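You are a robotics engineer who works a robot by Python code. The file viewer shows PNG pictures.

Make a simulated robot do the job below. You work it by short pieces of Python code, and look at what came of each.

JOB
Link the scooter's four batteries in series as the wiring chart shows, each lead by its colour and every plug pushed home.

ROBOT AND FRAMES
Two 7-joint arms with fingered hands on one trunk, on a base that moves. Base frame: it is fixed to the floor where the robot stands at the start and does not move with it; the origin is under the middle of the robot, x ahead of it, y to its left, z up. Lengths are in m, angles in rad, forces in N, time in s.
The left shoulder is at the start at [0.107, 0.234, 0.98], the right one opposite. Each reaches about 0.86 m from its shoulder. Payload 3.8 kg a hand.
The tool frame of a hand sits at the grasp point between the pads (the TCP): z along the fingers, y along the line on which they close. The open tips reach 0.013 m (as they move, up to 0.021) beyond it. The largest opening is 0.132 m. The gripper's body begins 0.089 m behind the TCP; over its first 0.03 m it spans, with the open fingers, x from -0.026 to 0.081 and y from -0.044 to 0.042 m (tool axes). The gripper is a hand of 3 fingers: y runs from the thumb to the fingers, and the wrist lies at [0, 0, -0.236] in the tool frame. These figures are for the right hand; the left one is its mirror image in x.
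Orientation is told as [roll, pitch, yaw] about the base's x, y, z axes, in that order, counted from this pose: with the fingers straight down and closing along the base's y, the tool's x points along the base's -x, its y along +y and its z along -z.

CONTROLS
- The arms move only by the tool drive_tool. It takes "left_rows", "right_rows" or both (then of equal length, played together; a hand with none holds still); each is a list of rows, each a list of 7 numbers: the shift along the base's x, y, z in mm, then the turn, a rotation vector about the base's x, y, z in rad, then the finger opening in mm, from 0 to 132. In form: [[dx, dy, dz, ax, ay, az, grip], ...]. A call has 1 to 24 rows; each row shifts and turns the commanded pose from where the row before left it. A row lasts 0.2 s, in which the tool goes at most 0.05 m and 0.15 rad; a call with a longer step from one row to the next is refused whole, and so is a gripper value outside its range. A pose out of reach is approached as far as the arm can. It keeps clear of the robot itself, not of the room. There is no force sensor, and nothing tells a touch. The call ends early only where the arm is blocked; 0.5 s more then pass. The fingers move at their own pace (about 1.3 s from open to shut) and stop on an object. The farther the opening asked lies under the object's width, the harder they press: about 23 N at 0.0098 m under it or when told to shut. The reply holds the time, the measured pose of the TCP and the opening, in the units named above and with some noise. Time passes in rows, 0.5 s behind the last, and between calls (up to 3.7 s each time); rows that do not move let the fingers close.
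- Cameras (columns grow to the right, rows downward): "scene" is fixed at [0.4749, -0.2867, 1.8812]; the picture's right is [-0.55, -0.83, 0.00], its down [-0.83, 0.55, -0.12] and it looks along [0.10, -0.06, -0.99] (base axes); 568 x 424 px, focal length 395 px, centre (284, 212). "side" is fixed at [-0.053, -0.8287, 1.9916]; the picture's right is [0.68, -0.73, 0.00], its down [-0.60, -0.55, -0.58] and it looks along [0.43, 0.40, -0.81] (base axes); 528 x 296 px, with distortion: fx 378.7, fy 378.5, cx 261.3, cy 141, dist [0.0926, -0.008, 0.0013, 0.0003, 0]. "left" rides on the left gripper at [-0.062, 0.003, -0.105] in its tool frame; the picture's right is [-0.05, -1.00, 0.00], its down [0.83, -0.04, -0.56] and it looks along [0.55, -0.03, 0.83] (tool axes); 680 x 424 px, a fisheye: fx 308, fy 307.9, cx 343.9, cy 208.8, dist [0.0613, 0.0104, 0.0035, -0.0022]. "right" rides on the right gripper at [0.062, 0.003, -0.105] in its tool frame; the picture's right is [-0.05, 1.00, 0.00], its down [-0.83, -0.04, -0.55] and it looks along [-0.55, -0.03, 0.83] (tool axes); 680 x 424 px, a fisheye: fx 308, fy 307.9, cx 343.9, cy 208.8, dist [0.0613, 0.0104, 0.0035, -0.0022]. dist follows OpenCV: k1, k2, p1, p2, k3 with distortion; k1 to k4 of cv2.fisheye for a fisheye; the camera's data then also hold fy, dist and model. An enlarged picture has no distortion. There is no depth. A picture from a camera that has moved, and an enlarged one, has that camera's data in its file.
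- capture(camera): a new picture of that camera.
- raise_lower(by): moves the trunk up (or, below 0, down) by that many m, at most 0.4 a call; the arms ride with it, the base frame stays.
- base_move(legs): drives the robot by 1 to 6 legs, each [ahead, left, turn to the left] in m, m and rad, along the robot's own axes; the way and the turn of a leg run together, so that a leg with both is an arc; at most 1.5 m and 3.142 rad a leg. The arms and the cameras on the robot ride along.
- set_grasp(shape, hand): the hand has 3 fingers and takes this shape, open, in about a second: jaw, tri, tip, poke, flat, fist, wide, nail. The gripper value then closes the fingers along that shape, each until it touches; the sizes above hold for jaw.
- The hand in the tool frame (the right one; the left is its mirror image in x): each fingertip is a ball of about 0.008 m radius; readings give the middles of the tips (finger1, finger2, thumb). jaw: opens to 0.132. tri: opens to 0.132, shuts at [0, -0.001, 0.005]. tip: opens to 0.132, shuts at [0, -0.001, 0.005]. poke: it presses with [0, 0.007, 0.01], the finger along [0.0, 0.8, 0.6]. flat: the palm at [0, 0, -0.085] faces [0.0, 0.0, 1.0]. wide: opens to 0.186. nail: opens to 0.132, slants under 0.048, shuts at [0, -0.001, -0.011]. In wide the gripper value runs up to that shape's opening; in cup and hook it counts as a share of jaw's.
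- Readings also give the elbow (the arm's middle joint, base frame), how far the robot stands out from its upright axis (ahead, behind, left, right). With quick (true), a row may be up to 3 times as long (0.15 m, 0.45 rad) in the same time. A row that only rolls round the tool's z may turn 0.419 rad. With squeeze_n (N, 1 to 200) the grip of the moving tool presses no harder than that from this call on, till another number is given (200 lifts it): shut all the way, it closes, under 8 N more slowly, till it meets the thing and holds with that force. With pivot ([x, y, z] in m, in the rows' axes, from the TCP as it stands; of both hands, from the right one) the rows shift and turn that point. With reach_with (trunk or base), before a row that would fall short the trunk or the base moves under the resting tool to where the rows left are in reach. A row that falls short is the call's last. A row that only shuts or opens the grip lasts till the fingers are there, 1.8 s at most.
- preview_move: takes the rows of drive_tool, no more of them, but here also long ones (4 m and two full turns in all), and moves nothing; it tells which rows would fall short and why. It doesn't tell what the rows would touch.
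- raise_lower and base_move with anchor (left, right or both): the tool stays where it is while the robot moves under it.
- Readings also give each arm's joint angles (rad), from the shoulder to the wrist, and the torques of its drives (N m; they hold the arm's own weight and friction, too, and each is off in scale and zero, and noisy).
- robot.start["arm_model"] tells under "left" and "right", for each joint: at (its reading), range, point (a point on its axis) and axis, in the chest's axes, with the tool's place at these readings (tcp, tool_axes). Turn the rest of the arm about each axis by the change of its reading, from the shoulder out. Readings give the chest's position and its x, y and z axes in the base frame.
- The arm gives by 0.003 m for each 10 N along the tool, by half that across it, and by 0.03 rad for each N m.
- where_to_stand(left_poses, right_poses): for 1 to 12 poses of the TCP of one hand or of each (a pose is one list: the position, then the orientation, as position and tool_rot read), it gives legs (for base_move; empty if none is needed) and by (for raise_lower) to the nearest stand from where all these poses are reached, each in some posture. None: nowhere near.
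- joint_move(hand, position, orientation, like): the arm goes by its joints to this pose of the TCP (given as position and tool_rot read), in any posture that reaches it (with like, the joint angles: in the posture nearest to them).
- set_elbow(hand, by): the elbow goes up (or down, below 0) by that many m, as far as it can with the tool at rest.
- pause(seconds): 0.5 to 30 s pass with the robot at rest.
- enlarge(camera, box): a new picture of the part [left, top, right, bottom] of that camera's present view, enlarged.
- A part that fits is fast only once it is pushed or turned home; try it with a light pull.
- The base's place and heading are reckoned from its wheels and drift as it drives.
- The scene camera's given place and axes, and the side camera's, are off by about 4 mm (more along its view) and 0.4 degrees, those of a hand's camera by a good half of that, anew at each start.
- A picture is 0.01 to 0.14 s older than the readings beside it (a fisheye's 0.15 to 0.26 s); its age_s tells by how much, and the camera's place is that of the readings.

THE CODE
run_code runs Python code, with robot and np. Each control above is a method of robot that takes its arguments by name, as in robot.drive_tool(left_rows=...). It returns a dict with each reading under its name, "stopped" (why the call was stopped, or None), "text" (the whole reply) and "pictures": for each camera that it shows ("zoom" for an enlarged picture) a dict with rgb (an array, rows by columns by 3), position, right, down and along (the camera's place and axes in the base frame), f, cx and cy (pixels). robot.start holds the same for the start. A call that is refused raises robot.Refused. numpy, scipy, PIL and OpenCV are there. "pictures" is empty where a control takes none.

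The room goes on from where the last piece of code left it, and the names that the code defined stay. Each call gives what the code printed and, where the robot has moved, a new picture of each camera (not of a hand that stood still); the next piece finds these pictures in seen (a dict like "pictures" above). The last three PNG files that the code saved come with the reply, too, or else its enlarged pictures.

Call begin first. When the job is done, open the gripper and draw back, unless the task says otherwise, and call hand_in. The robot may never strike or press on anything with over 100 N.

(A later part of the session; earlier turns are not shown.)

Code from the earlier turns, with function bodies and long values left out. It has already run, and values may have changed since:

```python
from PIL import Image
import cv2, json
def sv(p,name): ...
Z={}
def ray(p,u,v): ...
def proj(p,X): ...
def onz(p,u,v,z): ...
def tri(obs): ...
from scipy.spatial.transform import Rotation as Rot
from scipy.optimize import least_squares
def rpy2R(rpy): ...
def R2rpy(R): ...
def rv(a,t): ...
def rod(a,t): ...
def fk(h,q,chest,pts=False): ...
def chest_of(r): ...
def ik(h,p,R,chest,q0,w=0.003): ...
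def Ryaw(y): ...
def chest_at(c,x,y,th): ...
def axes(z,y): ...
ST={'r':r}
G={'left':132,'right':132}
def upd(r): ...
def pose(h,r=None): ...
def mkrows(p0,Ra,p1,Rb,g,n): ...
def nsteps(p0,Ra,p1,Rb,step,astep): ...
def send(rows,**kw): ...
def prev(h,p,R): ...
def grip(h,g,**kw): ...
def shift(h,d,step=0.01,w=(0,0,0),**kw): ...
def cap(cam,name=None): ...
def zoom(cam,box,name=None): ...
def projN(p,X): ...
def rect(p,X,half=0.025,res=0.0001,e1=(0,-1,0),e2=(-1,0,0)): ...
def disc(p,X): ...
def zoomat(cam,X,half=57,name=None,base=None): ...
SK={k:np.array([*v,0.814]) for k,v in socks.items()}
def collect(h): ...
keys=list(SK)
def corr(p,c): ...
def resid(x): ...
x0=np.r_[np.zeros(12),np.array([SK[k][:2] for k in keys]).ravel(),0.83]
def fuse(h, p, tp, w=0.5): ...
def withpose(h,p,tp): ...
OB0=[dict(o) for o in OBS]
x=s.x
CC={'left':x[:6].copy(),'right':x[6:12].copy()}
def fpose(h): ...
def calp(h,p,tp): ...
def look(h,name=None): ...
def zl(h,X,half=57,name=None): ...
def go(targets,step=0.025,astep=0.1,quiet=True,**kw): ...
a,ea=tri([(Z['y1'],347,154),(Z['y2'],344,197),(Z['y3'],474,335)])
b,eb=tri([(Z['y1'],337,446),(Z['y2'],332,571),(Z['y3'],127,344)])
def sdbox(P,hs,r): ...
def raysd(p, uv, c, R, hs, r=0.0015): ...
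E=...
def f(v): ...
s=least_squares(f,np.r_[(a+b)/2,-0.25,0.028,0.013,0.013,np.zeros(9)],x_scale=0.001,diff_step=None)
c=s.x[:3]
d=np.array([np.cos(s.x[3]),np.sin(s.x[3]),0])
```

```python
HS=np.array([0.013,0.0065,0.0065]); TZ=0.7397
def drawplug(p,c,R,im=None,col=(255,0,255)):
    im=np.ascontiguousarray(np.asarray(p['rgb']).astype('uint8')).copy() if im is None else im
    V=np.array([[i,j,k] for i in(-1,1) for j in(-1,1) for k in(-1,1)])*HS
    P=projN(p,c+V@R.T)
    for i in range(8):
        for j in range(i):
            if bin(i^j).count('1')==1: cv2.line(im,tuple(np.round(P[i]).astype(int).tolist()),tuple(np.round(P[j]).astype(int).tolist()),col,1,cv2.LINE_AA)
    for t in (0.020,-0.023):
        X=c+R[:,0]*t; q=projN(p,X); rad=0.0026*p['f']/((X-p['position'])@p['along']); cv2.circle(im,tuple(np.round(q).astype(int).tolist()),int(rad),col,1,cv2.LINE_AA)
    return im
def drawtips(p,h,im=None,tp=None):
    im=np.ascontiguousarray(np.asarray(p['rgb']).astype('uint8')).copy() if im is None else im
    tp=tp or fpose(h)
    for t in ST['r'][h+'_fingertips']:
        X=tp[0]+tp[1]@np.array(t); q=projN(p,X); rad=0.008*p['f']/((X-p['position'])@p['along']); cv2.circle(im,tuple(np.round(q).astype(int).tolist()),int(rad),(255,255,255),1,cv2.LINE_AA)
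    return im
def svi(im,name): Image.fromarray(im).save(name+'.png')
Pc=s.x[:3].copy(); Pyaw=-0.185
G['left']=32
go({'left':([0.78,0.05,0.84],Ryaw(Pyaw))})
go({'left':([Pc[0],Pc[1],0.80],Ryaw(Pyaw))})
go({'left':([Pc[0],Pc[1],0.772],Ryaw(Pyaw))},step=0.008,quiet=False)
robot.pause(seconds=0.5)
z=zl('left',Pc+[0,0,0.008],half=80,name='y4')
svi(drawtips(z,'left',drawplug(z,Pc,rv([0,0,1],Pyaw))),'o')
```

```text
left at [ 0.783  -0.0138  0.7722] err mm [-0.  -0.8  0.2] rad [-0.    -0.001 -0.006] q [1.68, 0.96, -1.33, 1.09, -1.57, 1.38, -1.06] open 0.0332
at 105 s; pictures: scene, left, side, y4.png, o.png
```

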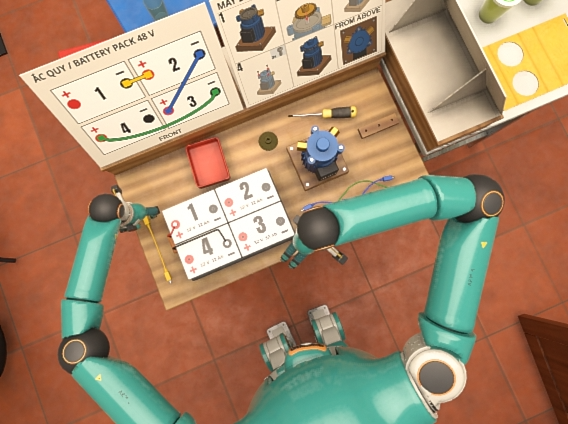

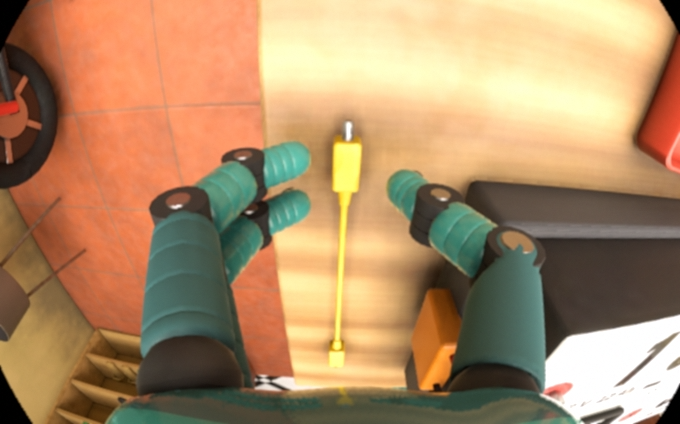

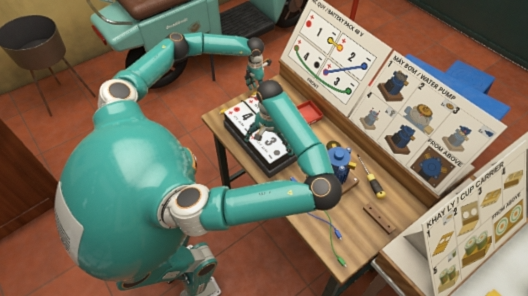

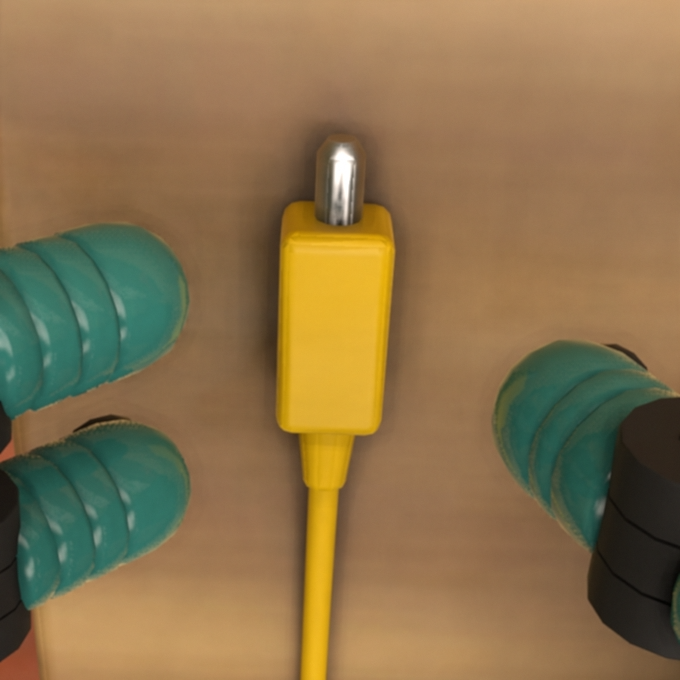

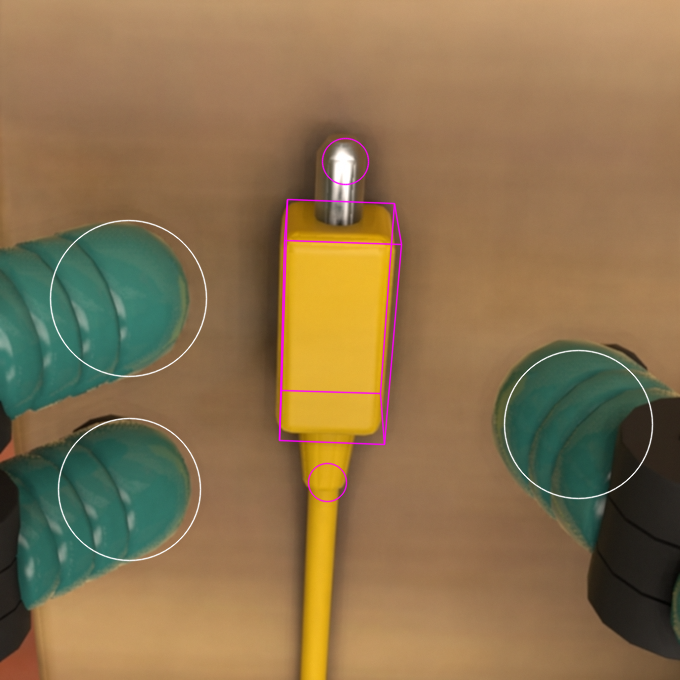

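```python
G['left']=26
shift('left',[0,0.0007,-0.0187],step=0.005)
print(fpose('left')[0])
r=grip('left',0,squeeze_n=8)
r=upd(robot.pause(seconds=0.5))
print(r['left_opening'],r['left_fingertips'],fpose('left')[0])
z=zl('left',Pc,half=80,name='y4')
svi(drawtips(z,'left',drawplug(z,Pc,rv([0,0,1],Pyaw))),'o')
```

```text
[ 0.7826 -0.0142  0.7541]
0.0114 [[-0.012, 0.0126, 0.0051], [0.0118, 0.0132, 0.0053], [0.0008, -0.0136, 0.0038]] [ 0.7828 -0.0138  0.7539]
at 107 s; pictures: scene, left, side, y4.png, o.png
```

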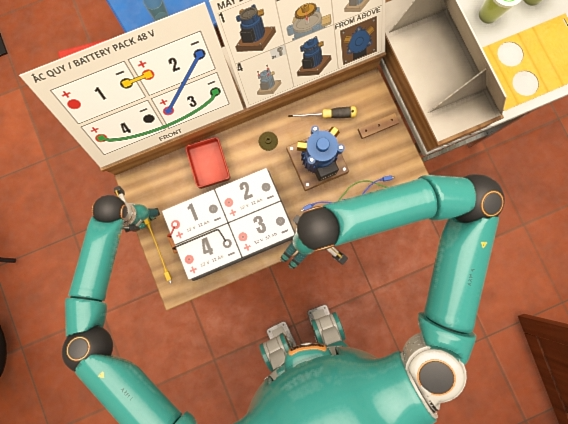

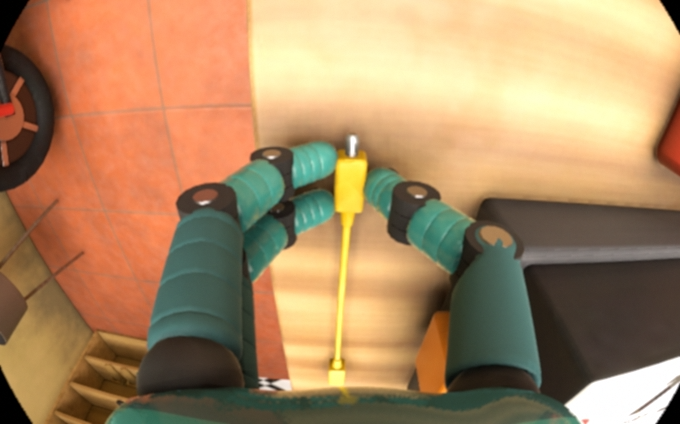

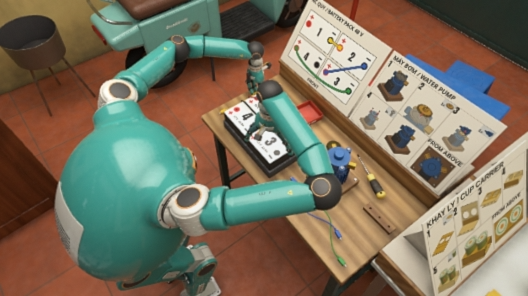

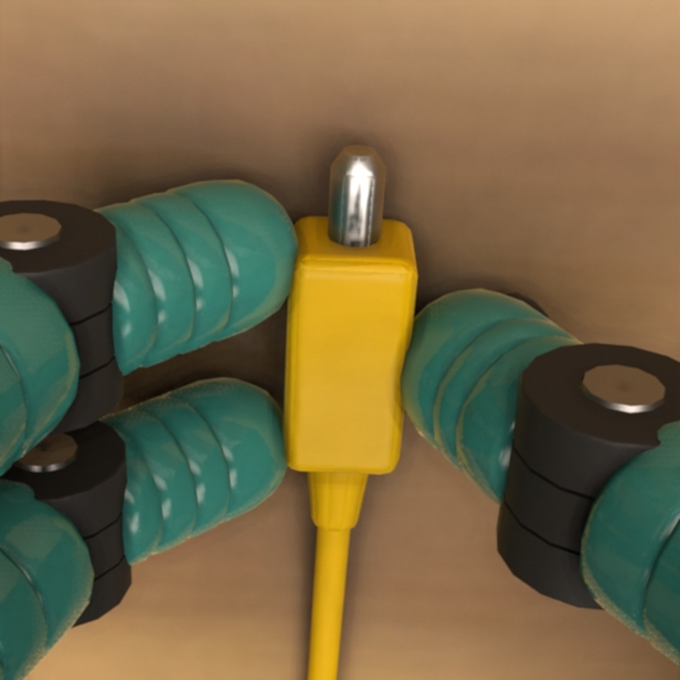

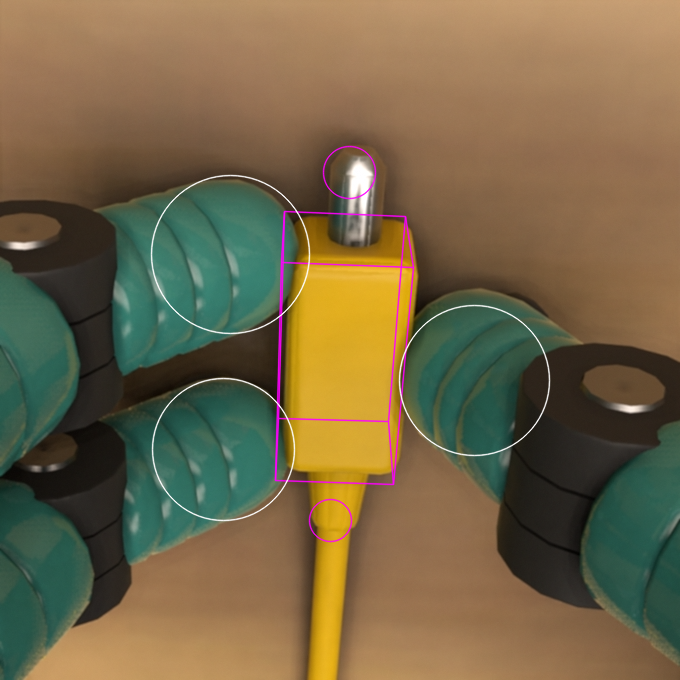

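```python
shift('left',[0,0,0.03],step=0.008)
go({'left':([0.75,0.0,0.86],None)},step=0.015)
go({'left':([0.67,0.015,0.97],None)},step=0.015)
r=upd(robot.pause(seconds=1.5))
print(r['left_opening'],r['left_fingertips'])
p,R=fpose('left')
z=zl('left',p+[0,0,-0.008],half=80,name='y4')
zoomat('side',p-[0,0,0.06],half=70,name='s')
zl('right',p-[0,0,0.06],half=80,name='r')
```

```text
0.0107 [[-0.012, 0.0126, 0.0051], [0.0118, 0.0132, 0.0053], [-0.0005, -0.0137, 0.0041]]
at 115 s; pictures: scene, left, side, y4.png, s.png, r.png
```

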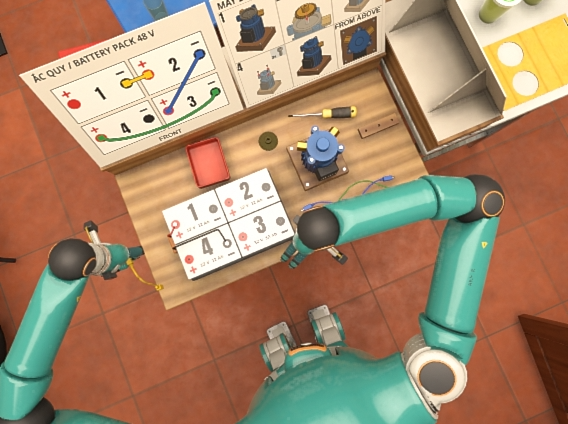

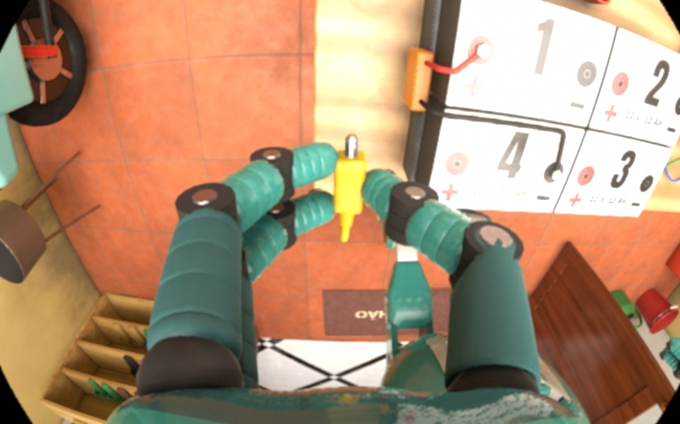

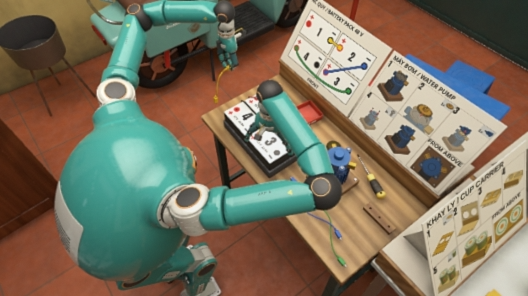

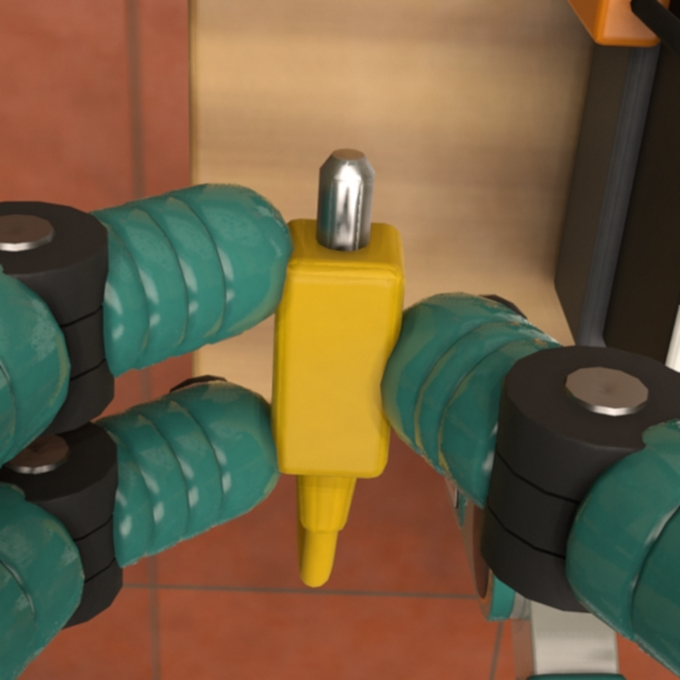

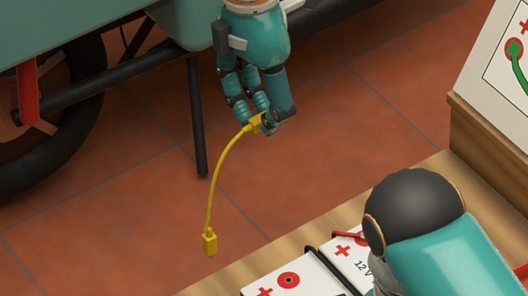

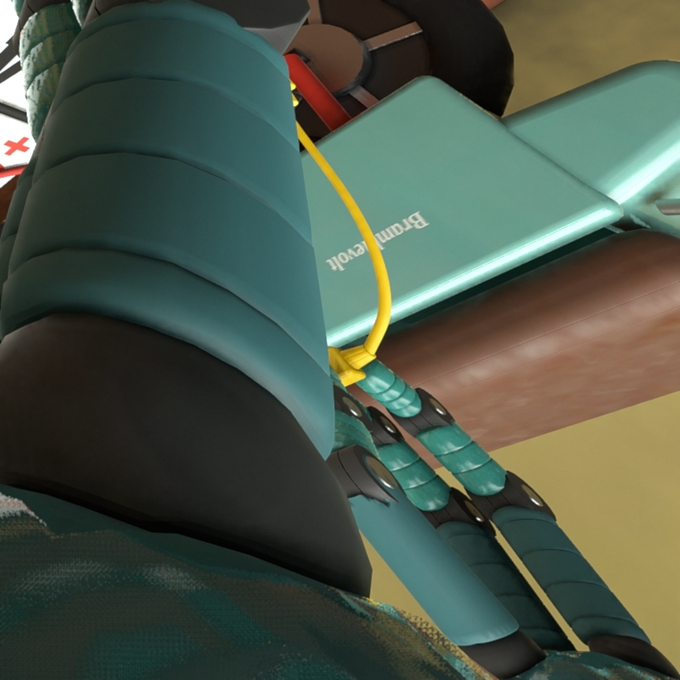

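```python
def ho_frames(picker,az=-0.19,bI=0.38,bP=0.38,campin=True):
    sg=1 if picker=='left' else -1   # inserter points to the left when the picker is the left hand
    hf=np.arccos(-np.tan(bI)*np.tan(bP))/2
    a=np.array([np.cos(az+sg*hf)*np.cos(bI),np.sin(az+sg*hf)*np.cos(bI),-np.sin(bI)])
    zP=np.array([np.cos(az-sg*hf)*np.cos(bP),np.sin(az-sg*hf)*np.cos(bP),-np.sin(bP)])
    xP=a*(-1 if picker=='left' else 1)*(1 if campin else -1)
    return np.c_[xP,np.cross(zP,xP),zP],axes(a,zP)
RP,RI=ho_frames('left'); print(R2rpy(RP),R2rpy(RI),RI)
H=np.array([0.63,-0.2,1.04])
print(prev('left',H,RP)); print(prev('right',H-RI[:,2]*0.1,RI))
def simpath(h,p1,R1,n=12,start=None):
    p0,Ra=start[:2] if start else pose(h); q=start[2] if start else np.array(ST['r'][h+'_joint angles']); ch=chest_of(ST['r']); w=Rot.from_matrix(R1@Ra.T).as_rotvec()
    for i in range(1,n+1):
        q,e,mg=ik(h,p0+(np.array(p1)-p0)*i/n,Rot.from_rotvec(w*i/n).as_matrix()@Ra,ch,q)
        if i%3==0: print(i,q.round(2),round(e,4),round(mg,2),fk(h,q,ch,True)[2][3].round(2))
    return np.array(p1),R1,q
simpath('left',H,RP); simpath('right',H-RI[:,2]*0.1,RI)
```

```text
[-1.1599  0.38    0.6755] [-0.7854  1.0186  2.9516] [[ 0.5151  0.4576  0.7247]
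 [-0.0991 -0.8081  0.5807]
 [ 0.8514 -0.3709 -0.3709]]
every row is in reach
left fingertips at the last pose, as now bent (base frame): [[0.634, -0.197, 1.022], [0.616, -0.211, 1.03], [0.638, -0.205, 1.049]]
right hand would fall short: row 14, 15, 16, 17, 18, 19, 20, 21, 22, 23, 24 (row 14: joint 4, 6 at its end (1 is at the shoulder); short by 0.003 m and 0.07 rad; another posture of the arm reaches the last pose; with reach_with the robot looks for a place from which the rows are in reach)
right fingertips at the last pose, as now bent (base frame): [[0.603, -0.316, 1.056], [0.591, -0.314, 1.035], [0.527, -0.195, 1.101]]
3 [ 1.84  1.44 -1.11  1.78 -1.21  1.44 -0.52] 0.0 0.57 [0.47 0.27 1.16]
6 [ 1.75  1.52 -1.06  1.94 -1.15  1.09 -0.24] 0.0 0.58 [0.45 0.29 1.16]
9 [ 1.69  1.56 -1.06  2.14 -1.33  0.67  0.21] 0.0 0.37 [0.44 0.3  1.16]
12 [ 1.46  1.42 -0.86  2.33 -2.2   0.6   1.2 ] 0.0001 0.18 [0.46 0.28 1.11]
3 [ 2.18  0.97 -1.15  2.24  1.62 -1.84 -0.98] 0.0 0.17 [ 0.4  -0.58  1.21]
6 [ 2.24  0.95 -1.24  2.47  1.24 -1.8  -1.46] 0.0 0.04 [ 0.4  -0.57  1.23]
9 [ 1.51  0.61 -0.52  2.51  0.63 -2.01 -2.8 ] 0.0239 0.0 [ 0.42 -0.55  1.  ]
12 [ 2.04  1.4  -1.31  2.51  0.72 -0.72 -3.  ] 0.0005 0.0 [ 0.3  -0.68  1.19]
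at 116 s; pictures: scene, side
```

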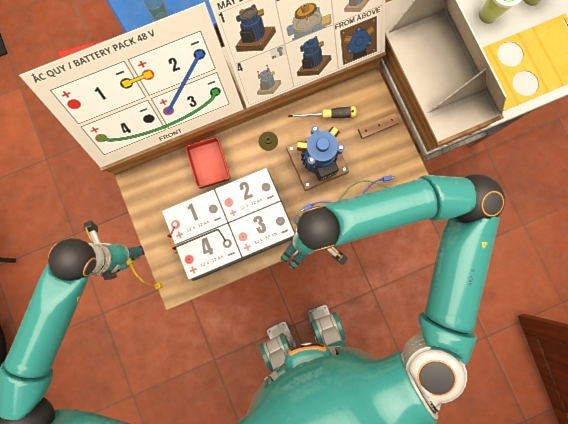

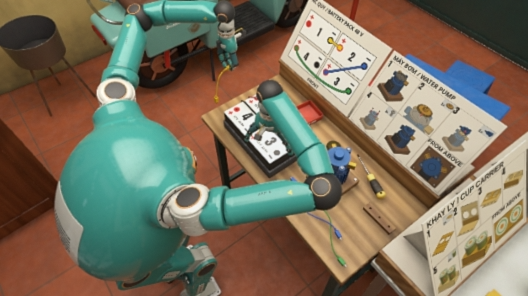

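```python
H=np.array([0.69,-0.2,1.04])
st=simpath('right',[0.60,-0.33,1.02],Ryaw(-1.2),6)
st=simpath('right',[0.60,-0.30,1.02],Ryaw(-2.3),6,st)
st=simpath('right',H-RI[:,2]*0.08,RI,12,st)
st=simpath('right',H,RI,3,st)
print('then to socket')
st=simpath('right',SK['2+']+[0,0,0.15],Ryaw(-2.0),12,st)
st=simpath('right',SK['2+']+[0,0,0.02],Ryaw(-2.0),3,st)
print('left'); simpath('left',H,RP);
```

```text
3 [ 2.11  1.02 -1.2   1.84  1.88 -1.72  0.01] 0.0 0.29 [ 0.39 -0.6   1.2 ]
6 [ 2.19  0.89 -1.3   1.55  1.87 -1.71  0.61] 0.0 0.3 [ 0.41 -0.56  1.21]
3 [ 2.23  0.86 -1.35  1.54  1.89 -1.68  1.18] 0.0 0.33 [ 0.42 -0.55  1.22]
6 [ 2.27  0.83 -1.4   1.52  1.93 -1.64  1.74] 0.0 0.37 [ 0.42 -0.54  1.23]
3 [ 2.22  0.99 -1.32  1.72  1.87 -1.38  1.91] 0.0 0.63 [ 0.39 -0.58  1.22]
6 [ 2.13  1.13 -1.27  1.92  1.74 -1.08  2.12] 0.0 0.59 [ 0.37 -0.62  1.2 ]
9 [ 2.03  1.22 -1.23  2.1   1.42 -0.81  2.47] 0.0 0.41 [ 0.35 -0.65  1.18]
12 [ 1.79  1.2  -1.08  2.25  0.84 -0.74  2.97] 0.0 0.03 [ 0.35 -0.66  1.13]
3 [ 1.79  0.97 -1.14  2.01  0.74 -0.73  2.95] 0.0 0.06 [ 0.4  -0.61  1.1 ]
then to socket
3 [ 1.97  0.98 -1.24  1.84  1.38 -0.77  2.31] 0.0 0.67 [ 0.4  -0.6   1.15]
6 [ 2.06  0.87 -1.24  1.6   1.7  -1.08  1.86] 0.0 0.91 [ 0.42 -0.56  1.17]
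9 [ 2.15  0.71 -1.3   1.33  1.81 -1.39  1.55] 0.0 0.62 [ 0.44 -0.51  1.18]
12 [ 2.23  0.51 -1.39  1.03  1.82 -1.66  1.26] 0.0 0.34 [ 0.46 -0.44  1.19]
3 [ 2.04  0.48 -1.47  1.12  1.71 -1.46  1.31] 0.0 0.55 [ 0.47 -0.45  1.13]
left
3 [ 1.84  1.41 -1.11  1.72 -1.21  1.46 -0.55] 0.0 0.55 [0.48 0.26 1.16]
6 [ 1.76  1.45 -1.05  1.81 -1.15  1.13 -0.31] 0.0 0.7 [0.47 0.27 1.15]
9 [ 1.69  1.48 -1.05  1.96 -1.26  0.72  0.06] 0.0 0.55 [0.46 0.28 1.15]
12 [ 1.54  1.37 -0.94  2.11 -2.    0.5   0.94] 0.0001 0.4 [0.47 0.27 1.11]
at 116 s; pictures: none, as the robot has not moved
```

```python
ch=chest_of(ST['r'])
for az,bI,bP in [(-0.19,0.38,0.38),(-0.19,0.6,0.2),(-0.19,0.6,0.35),(-0.19,0.7,0.1),(-0.4,0.6,0.2),(-0.4,0.5,0.3),(0.0,0.6,0.2)]:
    RP_,RI_=ho_frames('left',az,bI,bP)
    qa,ea,ma=ik('right',H-RI_[:,2]*0.06,RI_,ch,np.array([2.03,1.22,-1.23,2.1,1.42,-0.81,2.47]))
    qb,eb,mb=ik('left',H,RP_,ch,np.array([1.69,1.48,-1.05,1.96,-1.26,0.72,0.06]))
    print(az,bI,bP,qa.round(2),round(ma,2),qb.round(2),round(mb,2))
```

```text
-0.19 0.38 0.38 [ 1.74  1.12 -1.02  2.19  0.82 -0.78  2.92] 0.08 [ 1.42  1.32 -0.79  2.11 -1.97  0.58  0.87] 0.4
-0.19 0.6 0.2 [ 2.06  1.11 -1.23  2.06  1.21 -0.85  2.63] 0.38 [ 1.08  1.1  -0.43  2.13 -2.14  0.61  0.97] 0.38
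-0.19 0.6 0.35 [ 2.03  1.12 -1.21  2.03  1.29 -0.8   2.69] 0.32 [ 1.41  1.33 -0.79  2.09 -1.88  0.51  0.99] 0.43
-0.19 0.7 0.1 [ 2.15  1.06 -1.27  1.98  1.35 -0.93  2.47] 0.53 [ 0.94  0.92 -0.28  2.15 -2.22  0.64  0.95] 0.36
-0.4 0.6 0.2 [ 2.1   1.01 -1.22  2.12  1.01 -1.09  2.98] 0.02 [ 1.4   1.37 -0.91  1.99 -1.1   0.24  0.11] 0.53
-0.4 0.5 0.3 [ 1.82  0.95 -0.97  2.19  0.83 -1.21  3.  ] 0.0 [ 1.51  1.38 -0.98  1.97 -1.15  0.34  0.12] 0.55
0.0 0.6 0.2 [ 2.    1.14 -1.2   1.95  1.52 -0.73  2.17] 0.57 [ 1.02  0.9  -0.33  2.24 -2.5   0.92  1.16] 0.27
at 116 s; pictures: none, as the robot has not moved
```

```python
RP,RI=ho_frames('left',-0.1,0.55,0.25); H=np.array([0.69,-0.2,1.05])
G['right']=36
go({'right':([0.58,-0.36,1.03],Ryaw(-1.1))})
go({'right':([0.60,-0.34,1.06],Ryaw(-2.3))})
go({'left':([0.67,-0.0,1.05],None)},step=0.015)
go({'left':(H,RP)},step=0.012,astep=0.07,quiet=False)
print(prev('right',H-RI[:,2]*0.09,RI))
go({'right':(H-RI[:,2]*0.09,RI)},quiet=False)
r=upd(robot.pause(seconds=2))
print(r['left_opening'],r['left_fingertips'])
# plug in the picker's frame
def plug_in_picker(h):
    p,R=fpose(h); a=-R[:,0] if h=='left' else R[:,0]
    return p+R[:,2]*0.0078,np.c_[a,np.cross(-R[:,2],a),-R[:,2]]
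c,Rp=plug_in_picker('left')
z=zl('left',c,half=80,name='hl'); svi(drawplug(z,c,Rp),'hl')
z=zl('right',c,half=70,name='hr'); svi(drawplug(z,c,Rp),'hr')
```

```text
right at [ 0.5798 -0.3599  1.027 ] err mm [-0.2  0.1 -3. ] rad [ 0.003  0.002 -0.001] q [2.14, 0.99, -1.24, 1.65, 1.87, -1.74, 0.51] open 0.036
left at [ 0.6881 -0.2011  1.0493] err mm [-1.9 -1.1 -0.7] rad [0.003 0.001 0.002] q [1.48, 1.37, -0.91, 2.2, -2.46, 0.51, 1.53] open 0.0106
every row is in reach
right fingertips at the last pose, as now bent (base frame): [[0.659, -0.268, 1.098], [0.645, -0.272, 1.078], [0.622, -0.228, 1.101]]
right at [ 0.6344 -0.2518  1.098 ] err mm [-0.2  1.2  0.9] rad [ 0.002 -0.003  0.002] q [2.07, 1.24, -1.23, 2.09, 1.4, -0.71, 2.47] open 0.036
0.011 [[-0.0113, 0.0125, 0.005], [0.0117, 0.0132, 0.005], [-0.0005, -0.0137, 0.0041]]
at 135 s; pictures: scene, right, left, side, hl.png, hr.png
```

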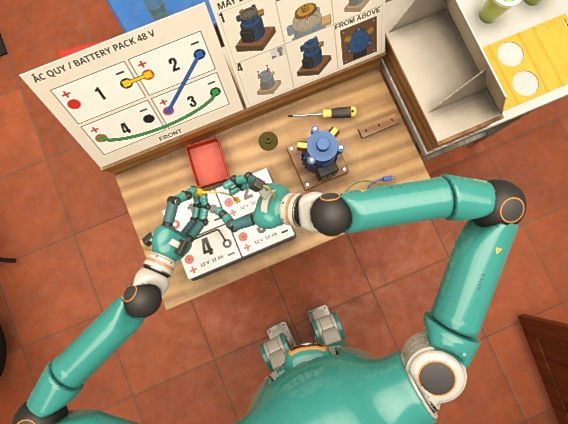

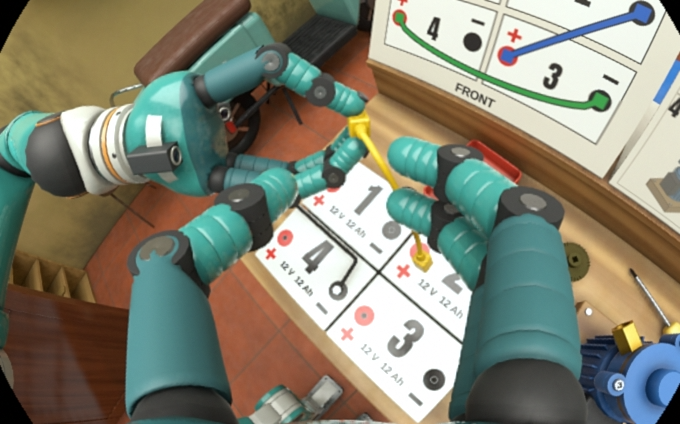

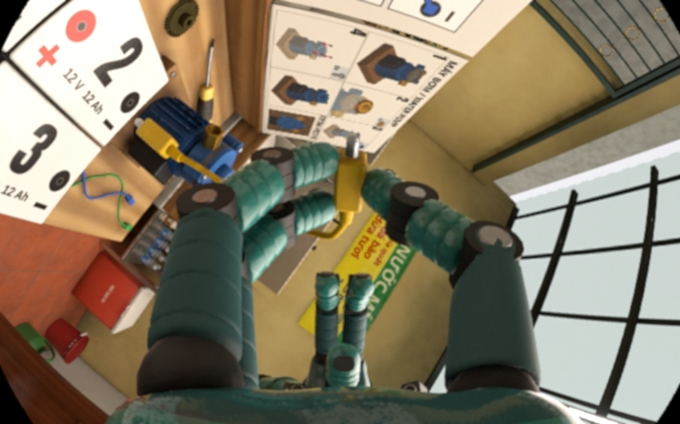

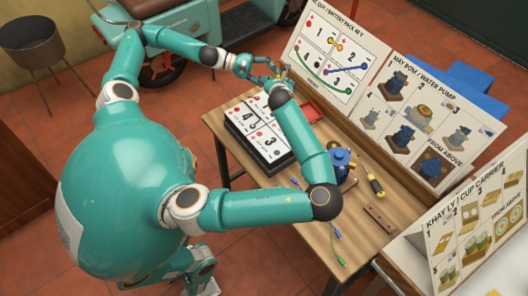

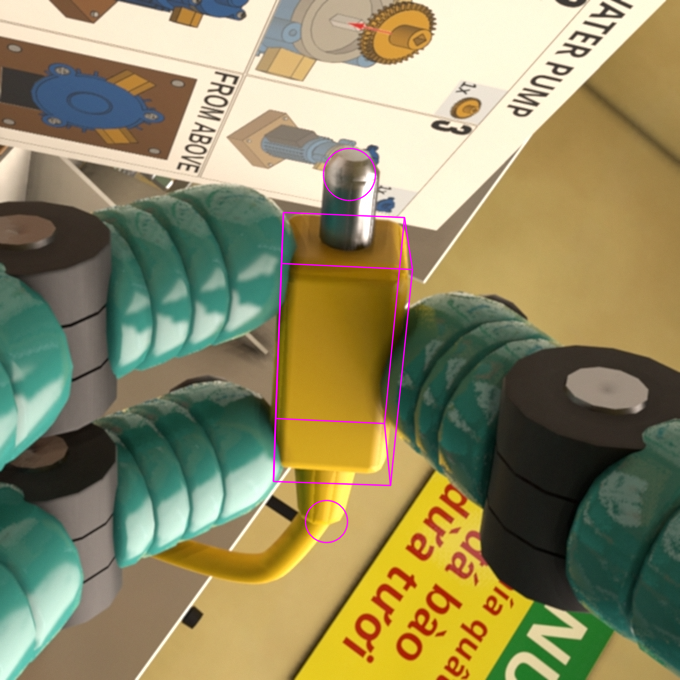

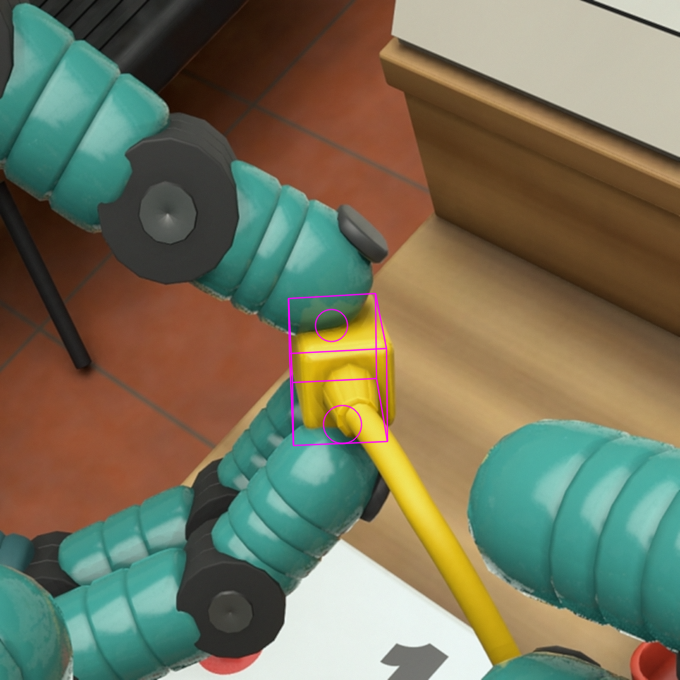

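```python
go({'right':(c-RI[:,2]*0.045+RI[:,0]*0.002,RI)},step=0.008,quiet=False)
r=upd(robot.pause(seconds=1))
c,Rp=plug_in_picker('left')
z=zl('left',c-RI[:,2]*0.015,half=80,name='hl'); svi(drawtips(z,'right',drawplug(z,c,Rp)),'hl')
z=zl('right',c,half=70,name='hr'); svi(drawtips(z,'left',drawplug(z,c,Rp)),'hr')
p,R=fpose('right'); print(R.T@(c-p))
```

```text
right at [ 0.6655 -0.2334  1.0729] err mm [-0.1  0.1  0.4] rad [ 0.    -0.001 -0.004] q [2.03, 1.13, -1.25, 1.99, 1.3, -0.7, 2.48] open 0.036
[-0.0026  0.0003  0.0457]
at 137 s; pictures: scene, right, side, hl.png, hr.png
```

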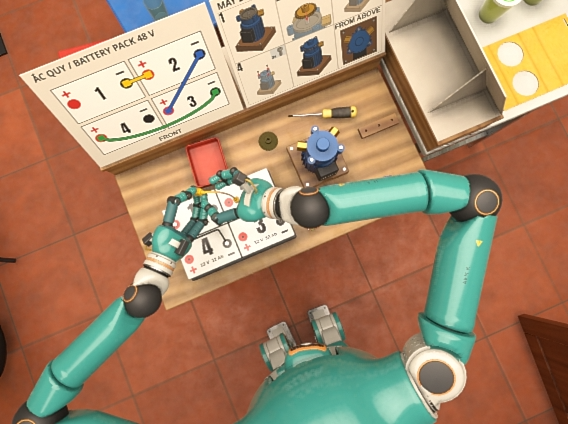

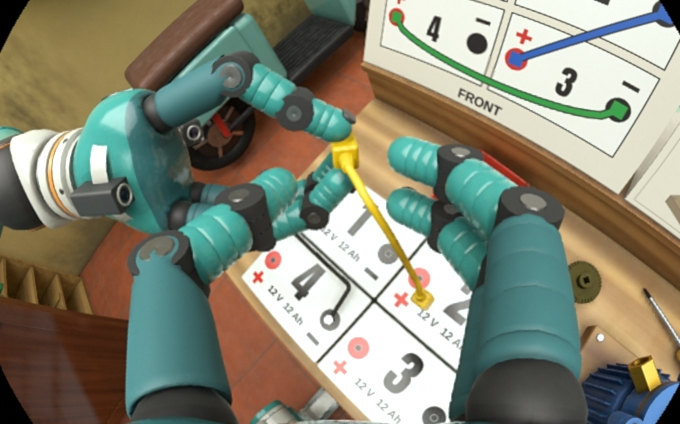

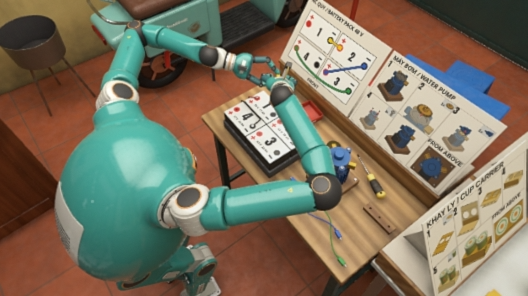

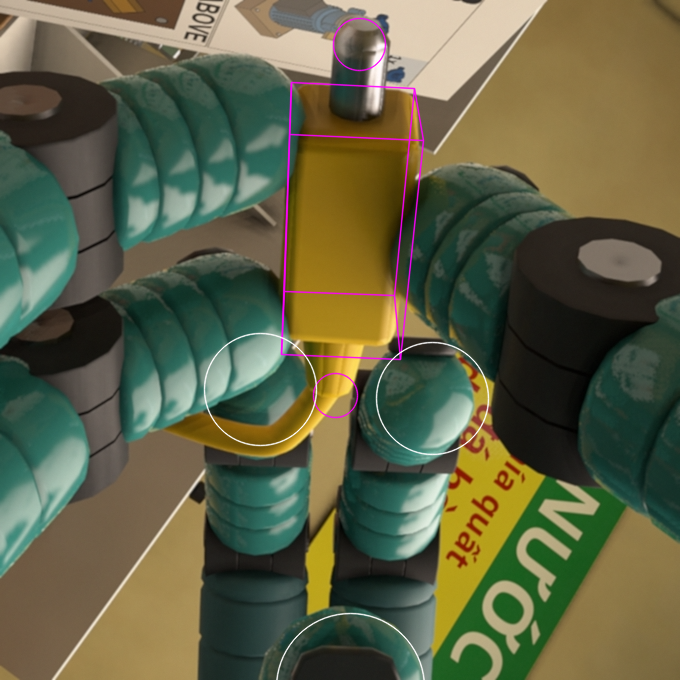

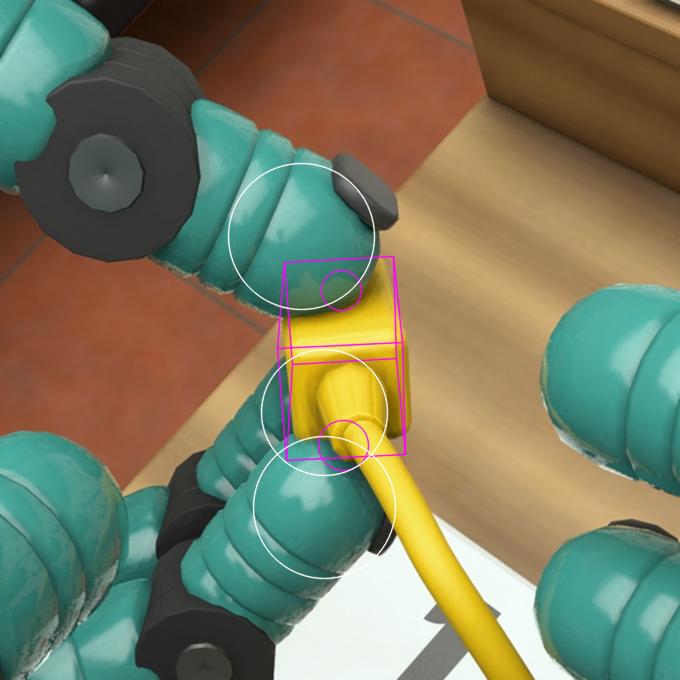

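```python
def tshift(h,d,step=0.005,w=(0,0,0),**kw):
    p,R=fpose(h); return shift(h,R@np.array(d,float),step=step,w=R@np.array(w,float),**kw)
def both(name,c=None,Rp=None,pk='left',ins='right',half=75):
    if c is None: c,Rp=plug_in_picker(pk)
    z=zl(pk,c,half=half,name=name+'p'); a=drawtips(z,ins,drawplug(z,c,Rp))
    z=zl(ins,c,half=half,name=name+'i'); b=drawplug(z,c,Rp)
    svi(np.hstack([a,b]),name)
    p,R=fpose(ins); print('plug in inserter',R.T@(c-p))
tshift('right',[-0.0013,0,0.0365])
r=upd(robot.pause(seconds=1))
both('h')
print(r['left_opening'],r['right_opening'])
```

```text
plug in inserter [-0.0009 -0.0001  0.008 ]
0.0099 0.036
at 140 s; pictures: scene, right, side, hp.png, hi.png, h.png
```

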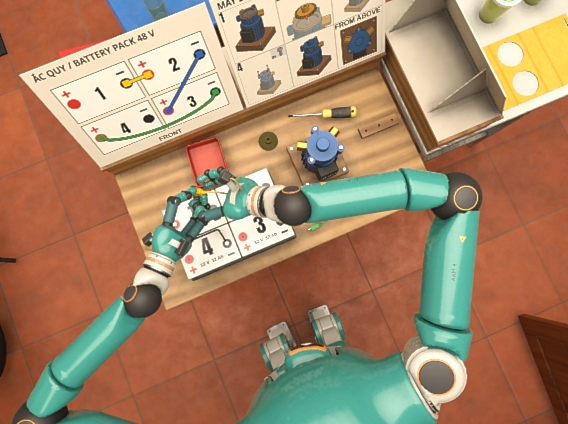

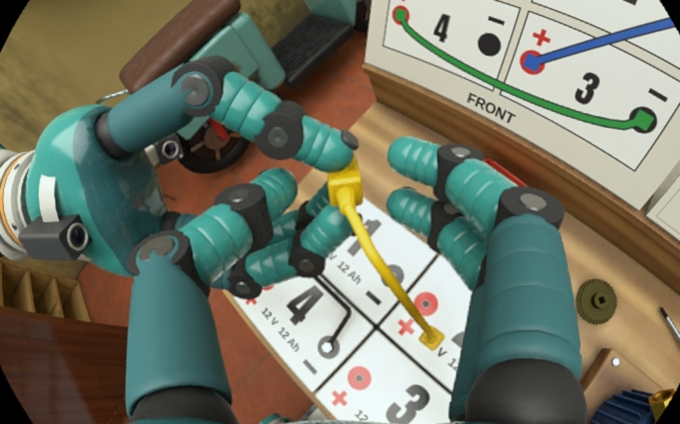

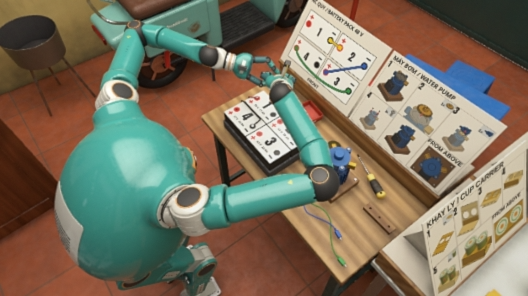

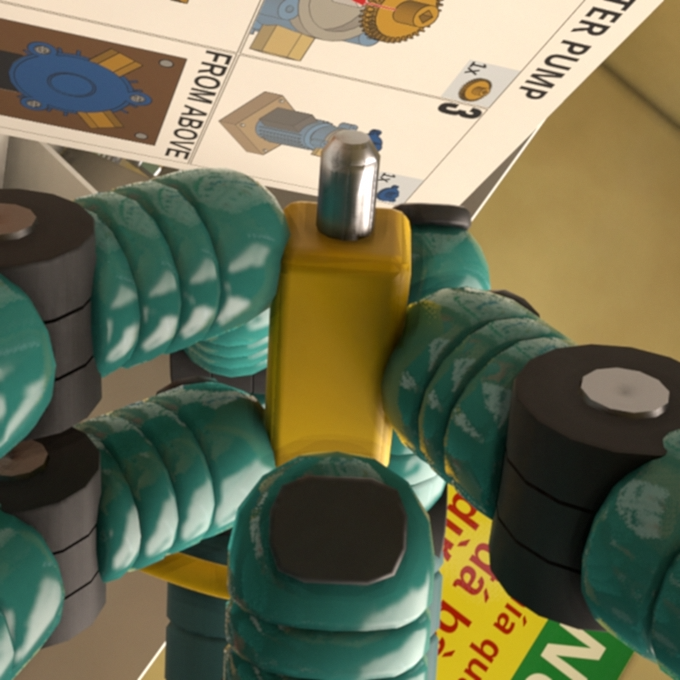

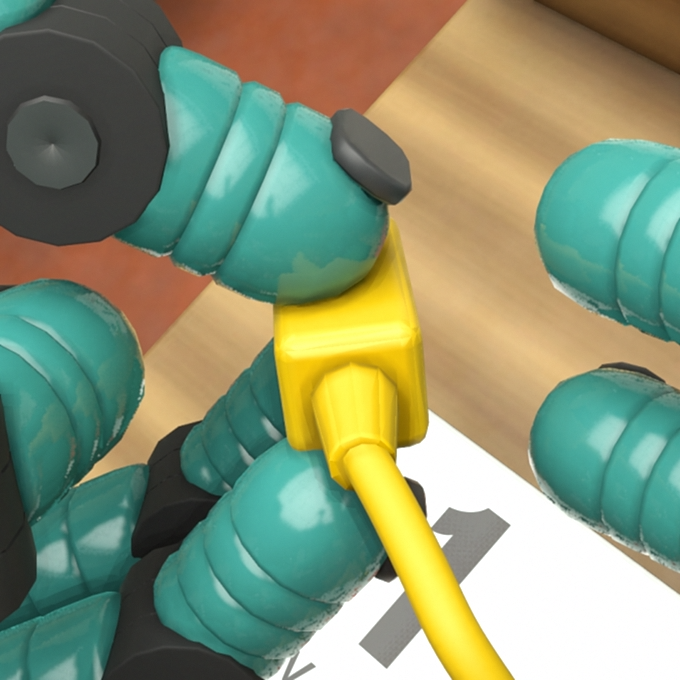

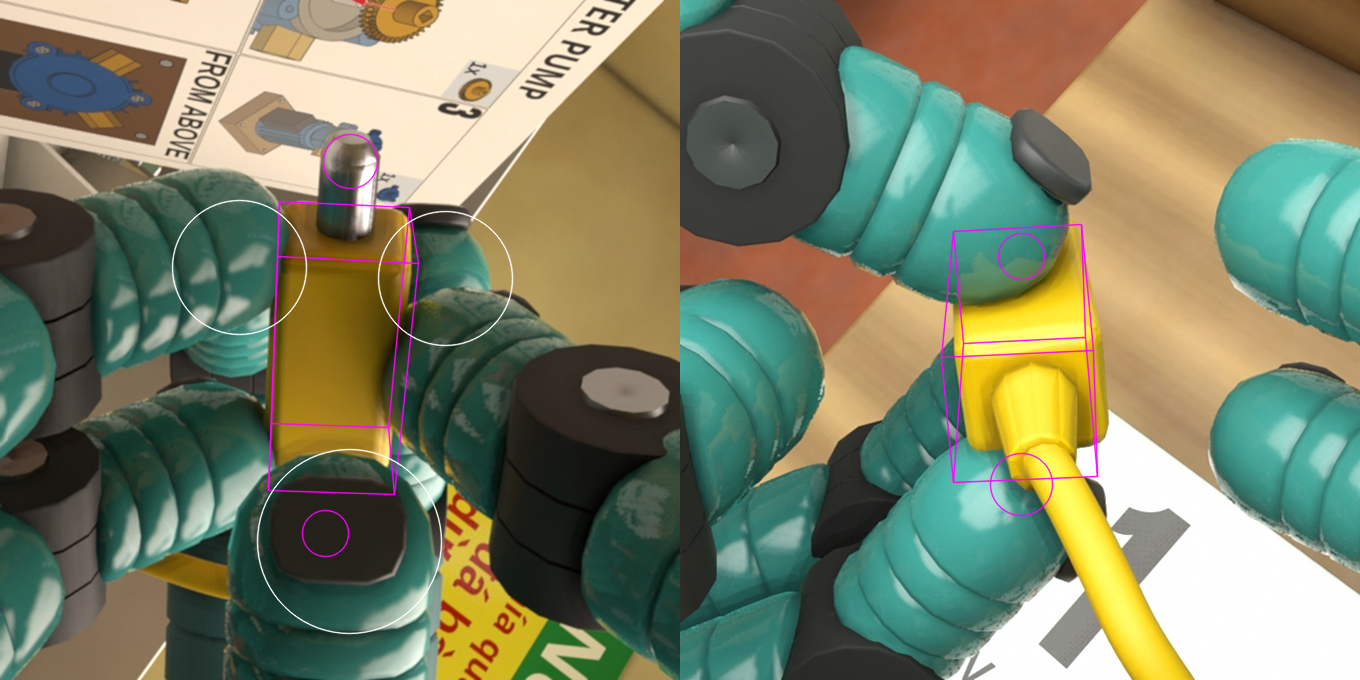

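```python
grip('right',22)
r=grip('right',0,squeeze_n=5)
r=upd(robot.pause(seconds=1))
print(r['left_opening'],r['right_opening'],r['right_fingertips'],r['left_fingertips'])
def both(name,c=None,Rp=None,pk='left',ins='right',half=75,draw=False):
    if c is None: c,Rp=plug_in_picker(pk)
    z=zl(pk,c,half=half); Z[name+'p']=z; a=drawplug(z,c,Rp) if draw else z['rgb']
    z=zl(ins,c,half=half); Z[name+'i']=z; b=drawplug(z,c,Rp) if draw else z['rgb']
    svi(np.hstack([a,b]).astype('uint8'),name)
    p,R=fpose(ins); print('plug in inserter',R.T@(c-p))
both('h')
```

```text
0.011 0.0036 [[0.0117, 0.0123, 0.0063], [-0.0122, 0.0121, 0.0053], [-0.0003, -0.0135, 0.0054]] [[-0.0121, 0.0123, 0.0051], [0.0117, 0.0132, 0.005], [-0.0005, -0.0137, 0.0041]]
plug in inserter [-0.0012  0.0007  0.008 ]
at 144 s; pictures: scene, right, side, h.png
```

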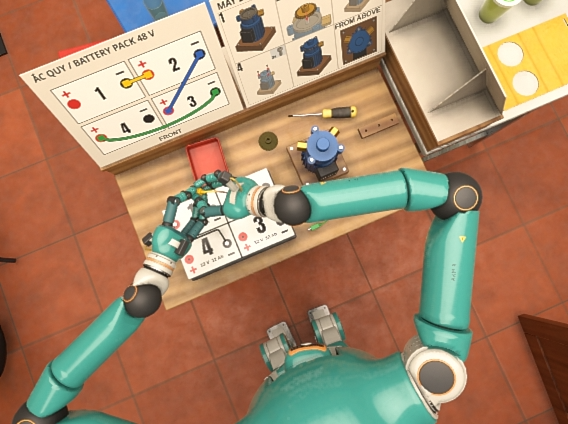

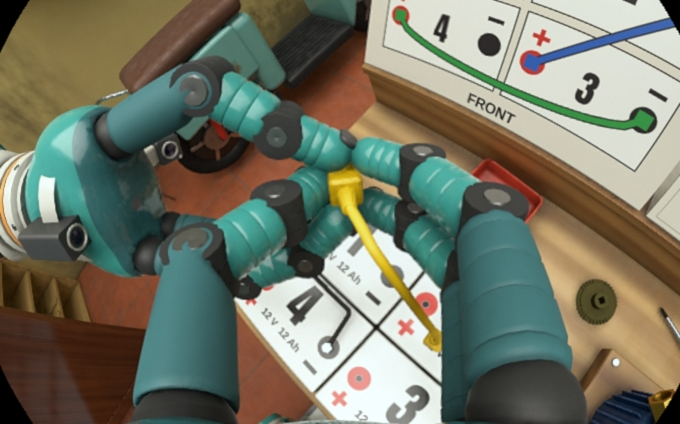

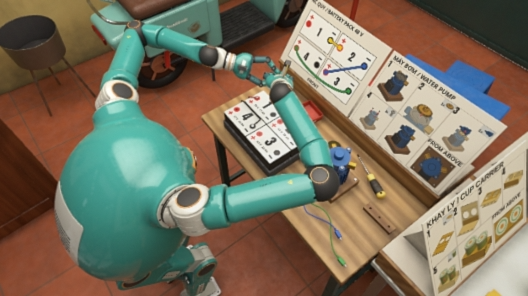

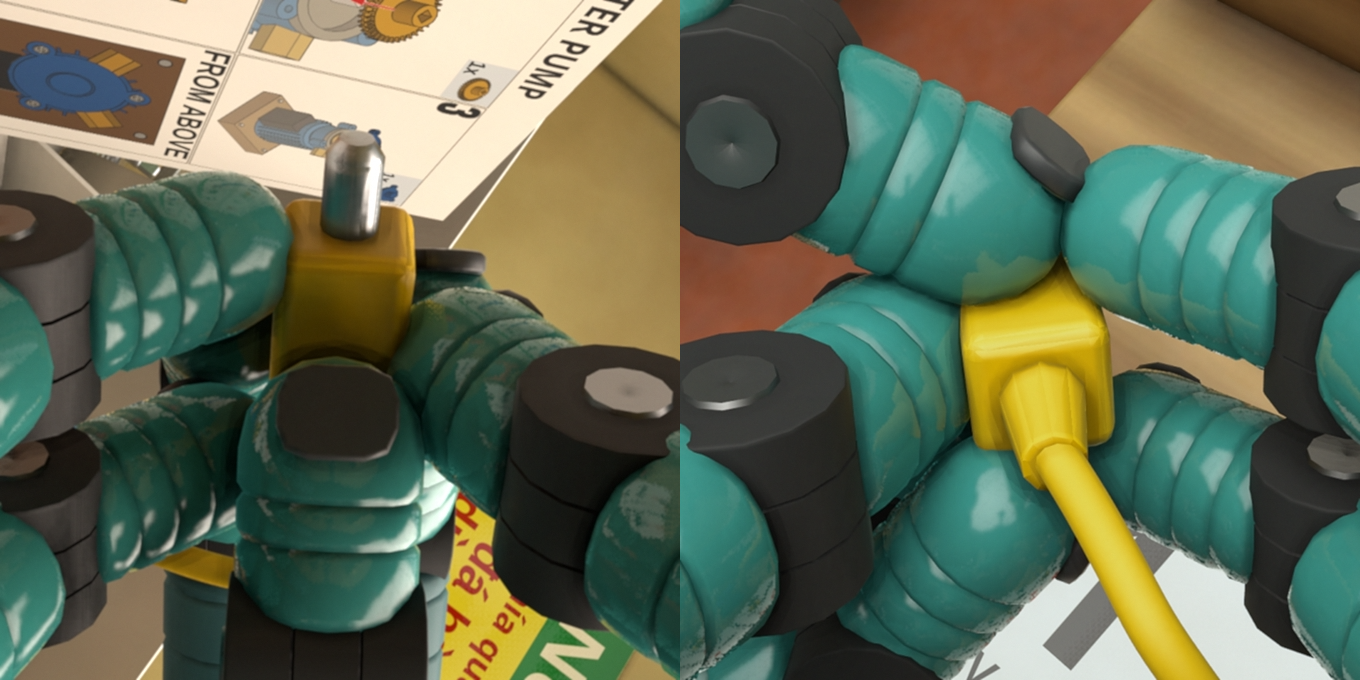

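```python
r=grip('right',0,squeeze_n=10)
print(r['right_opening'],r['right_fingertips'])
r=grip('left',36)
r=upd(robot.pause(seconds=1))
print(r['left_opening'],r['right_opening'],r['right_fingertips'],r['left_fingertips'])
both('h')
```

```text
0.0036 [[0.0117, 0.0107, 0.0065], [-0.0119, 0.0109, 0.0066], [-0.0003, -0.0135, 0.0054]]
0.0366 0.0029 [[0.0114, 0.012, 0.0066], [-0.0128, 0.0058, 0.0037], [0.0002, -0.0097, 0.0039]] [[-0.0125, 0.0258, 0.0049], [0.0112, 0.0263, 0.0053], [0.0001, -0.0275, 0.0045]]
plug in inserter [-0.0011  0.0009  0.0081]
at 148 s; pictures: scene, left, side, h.png
```

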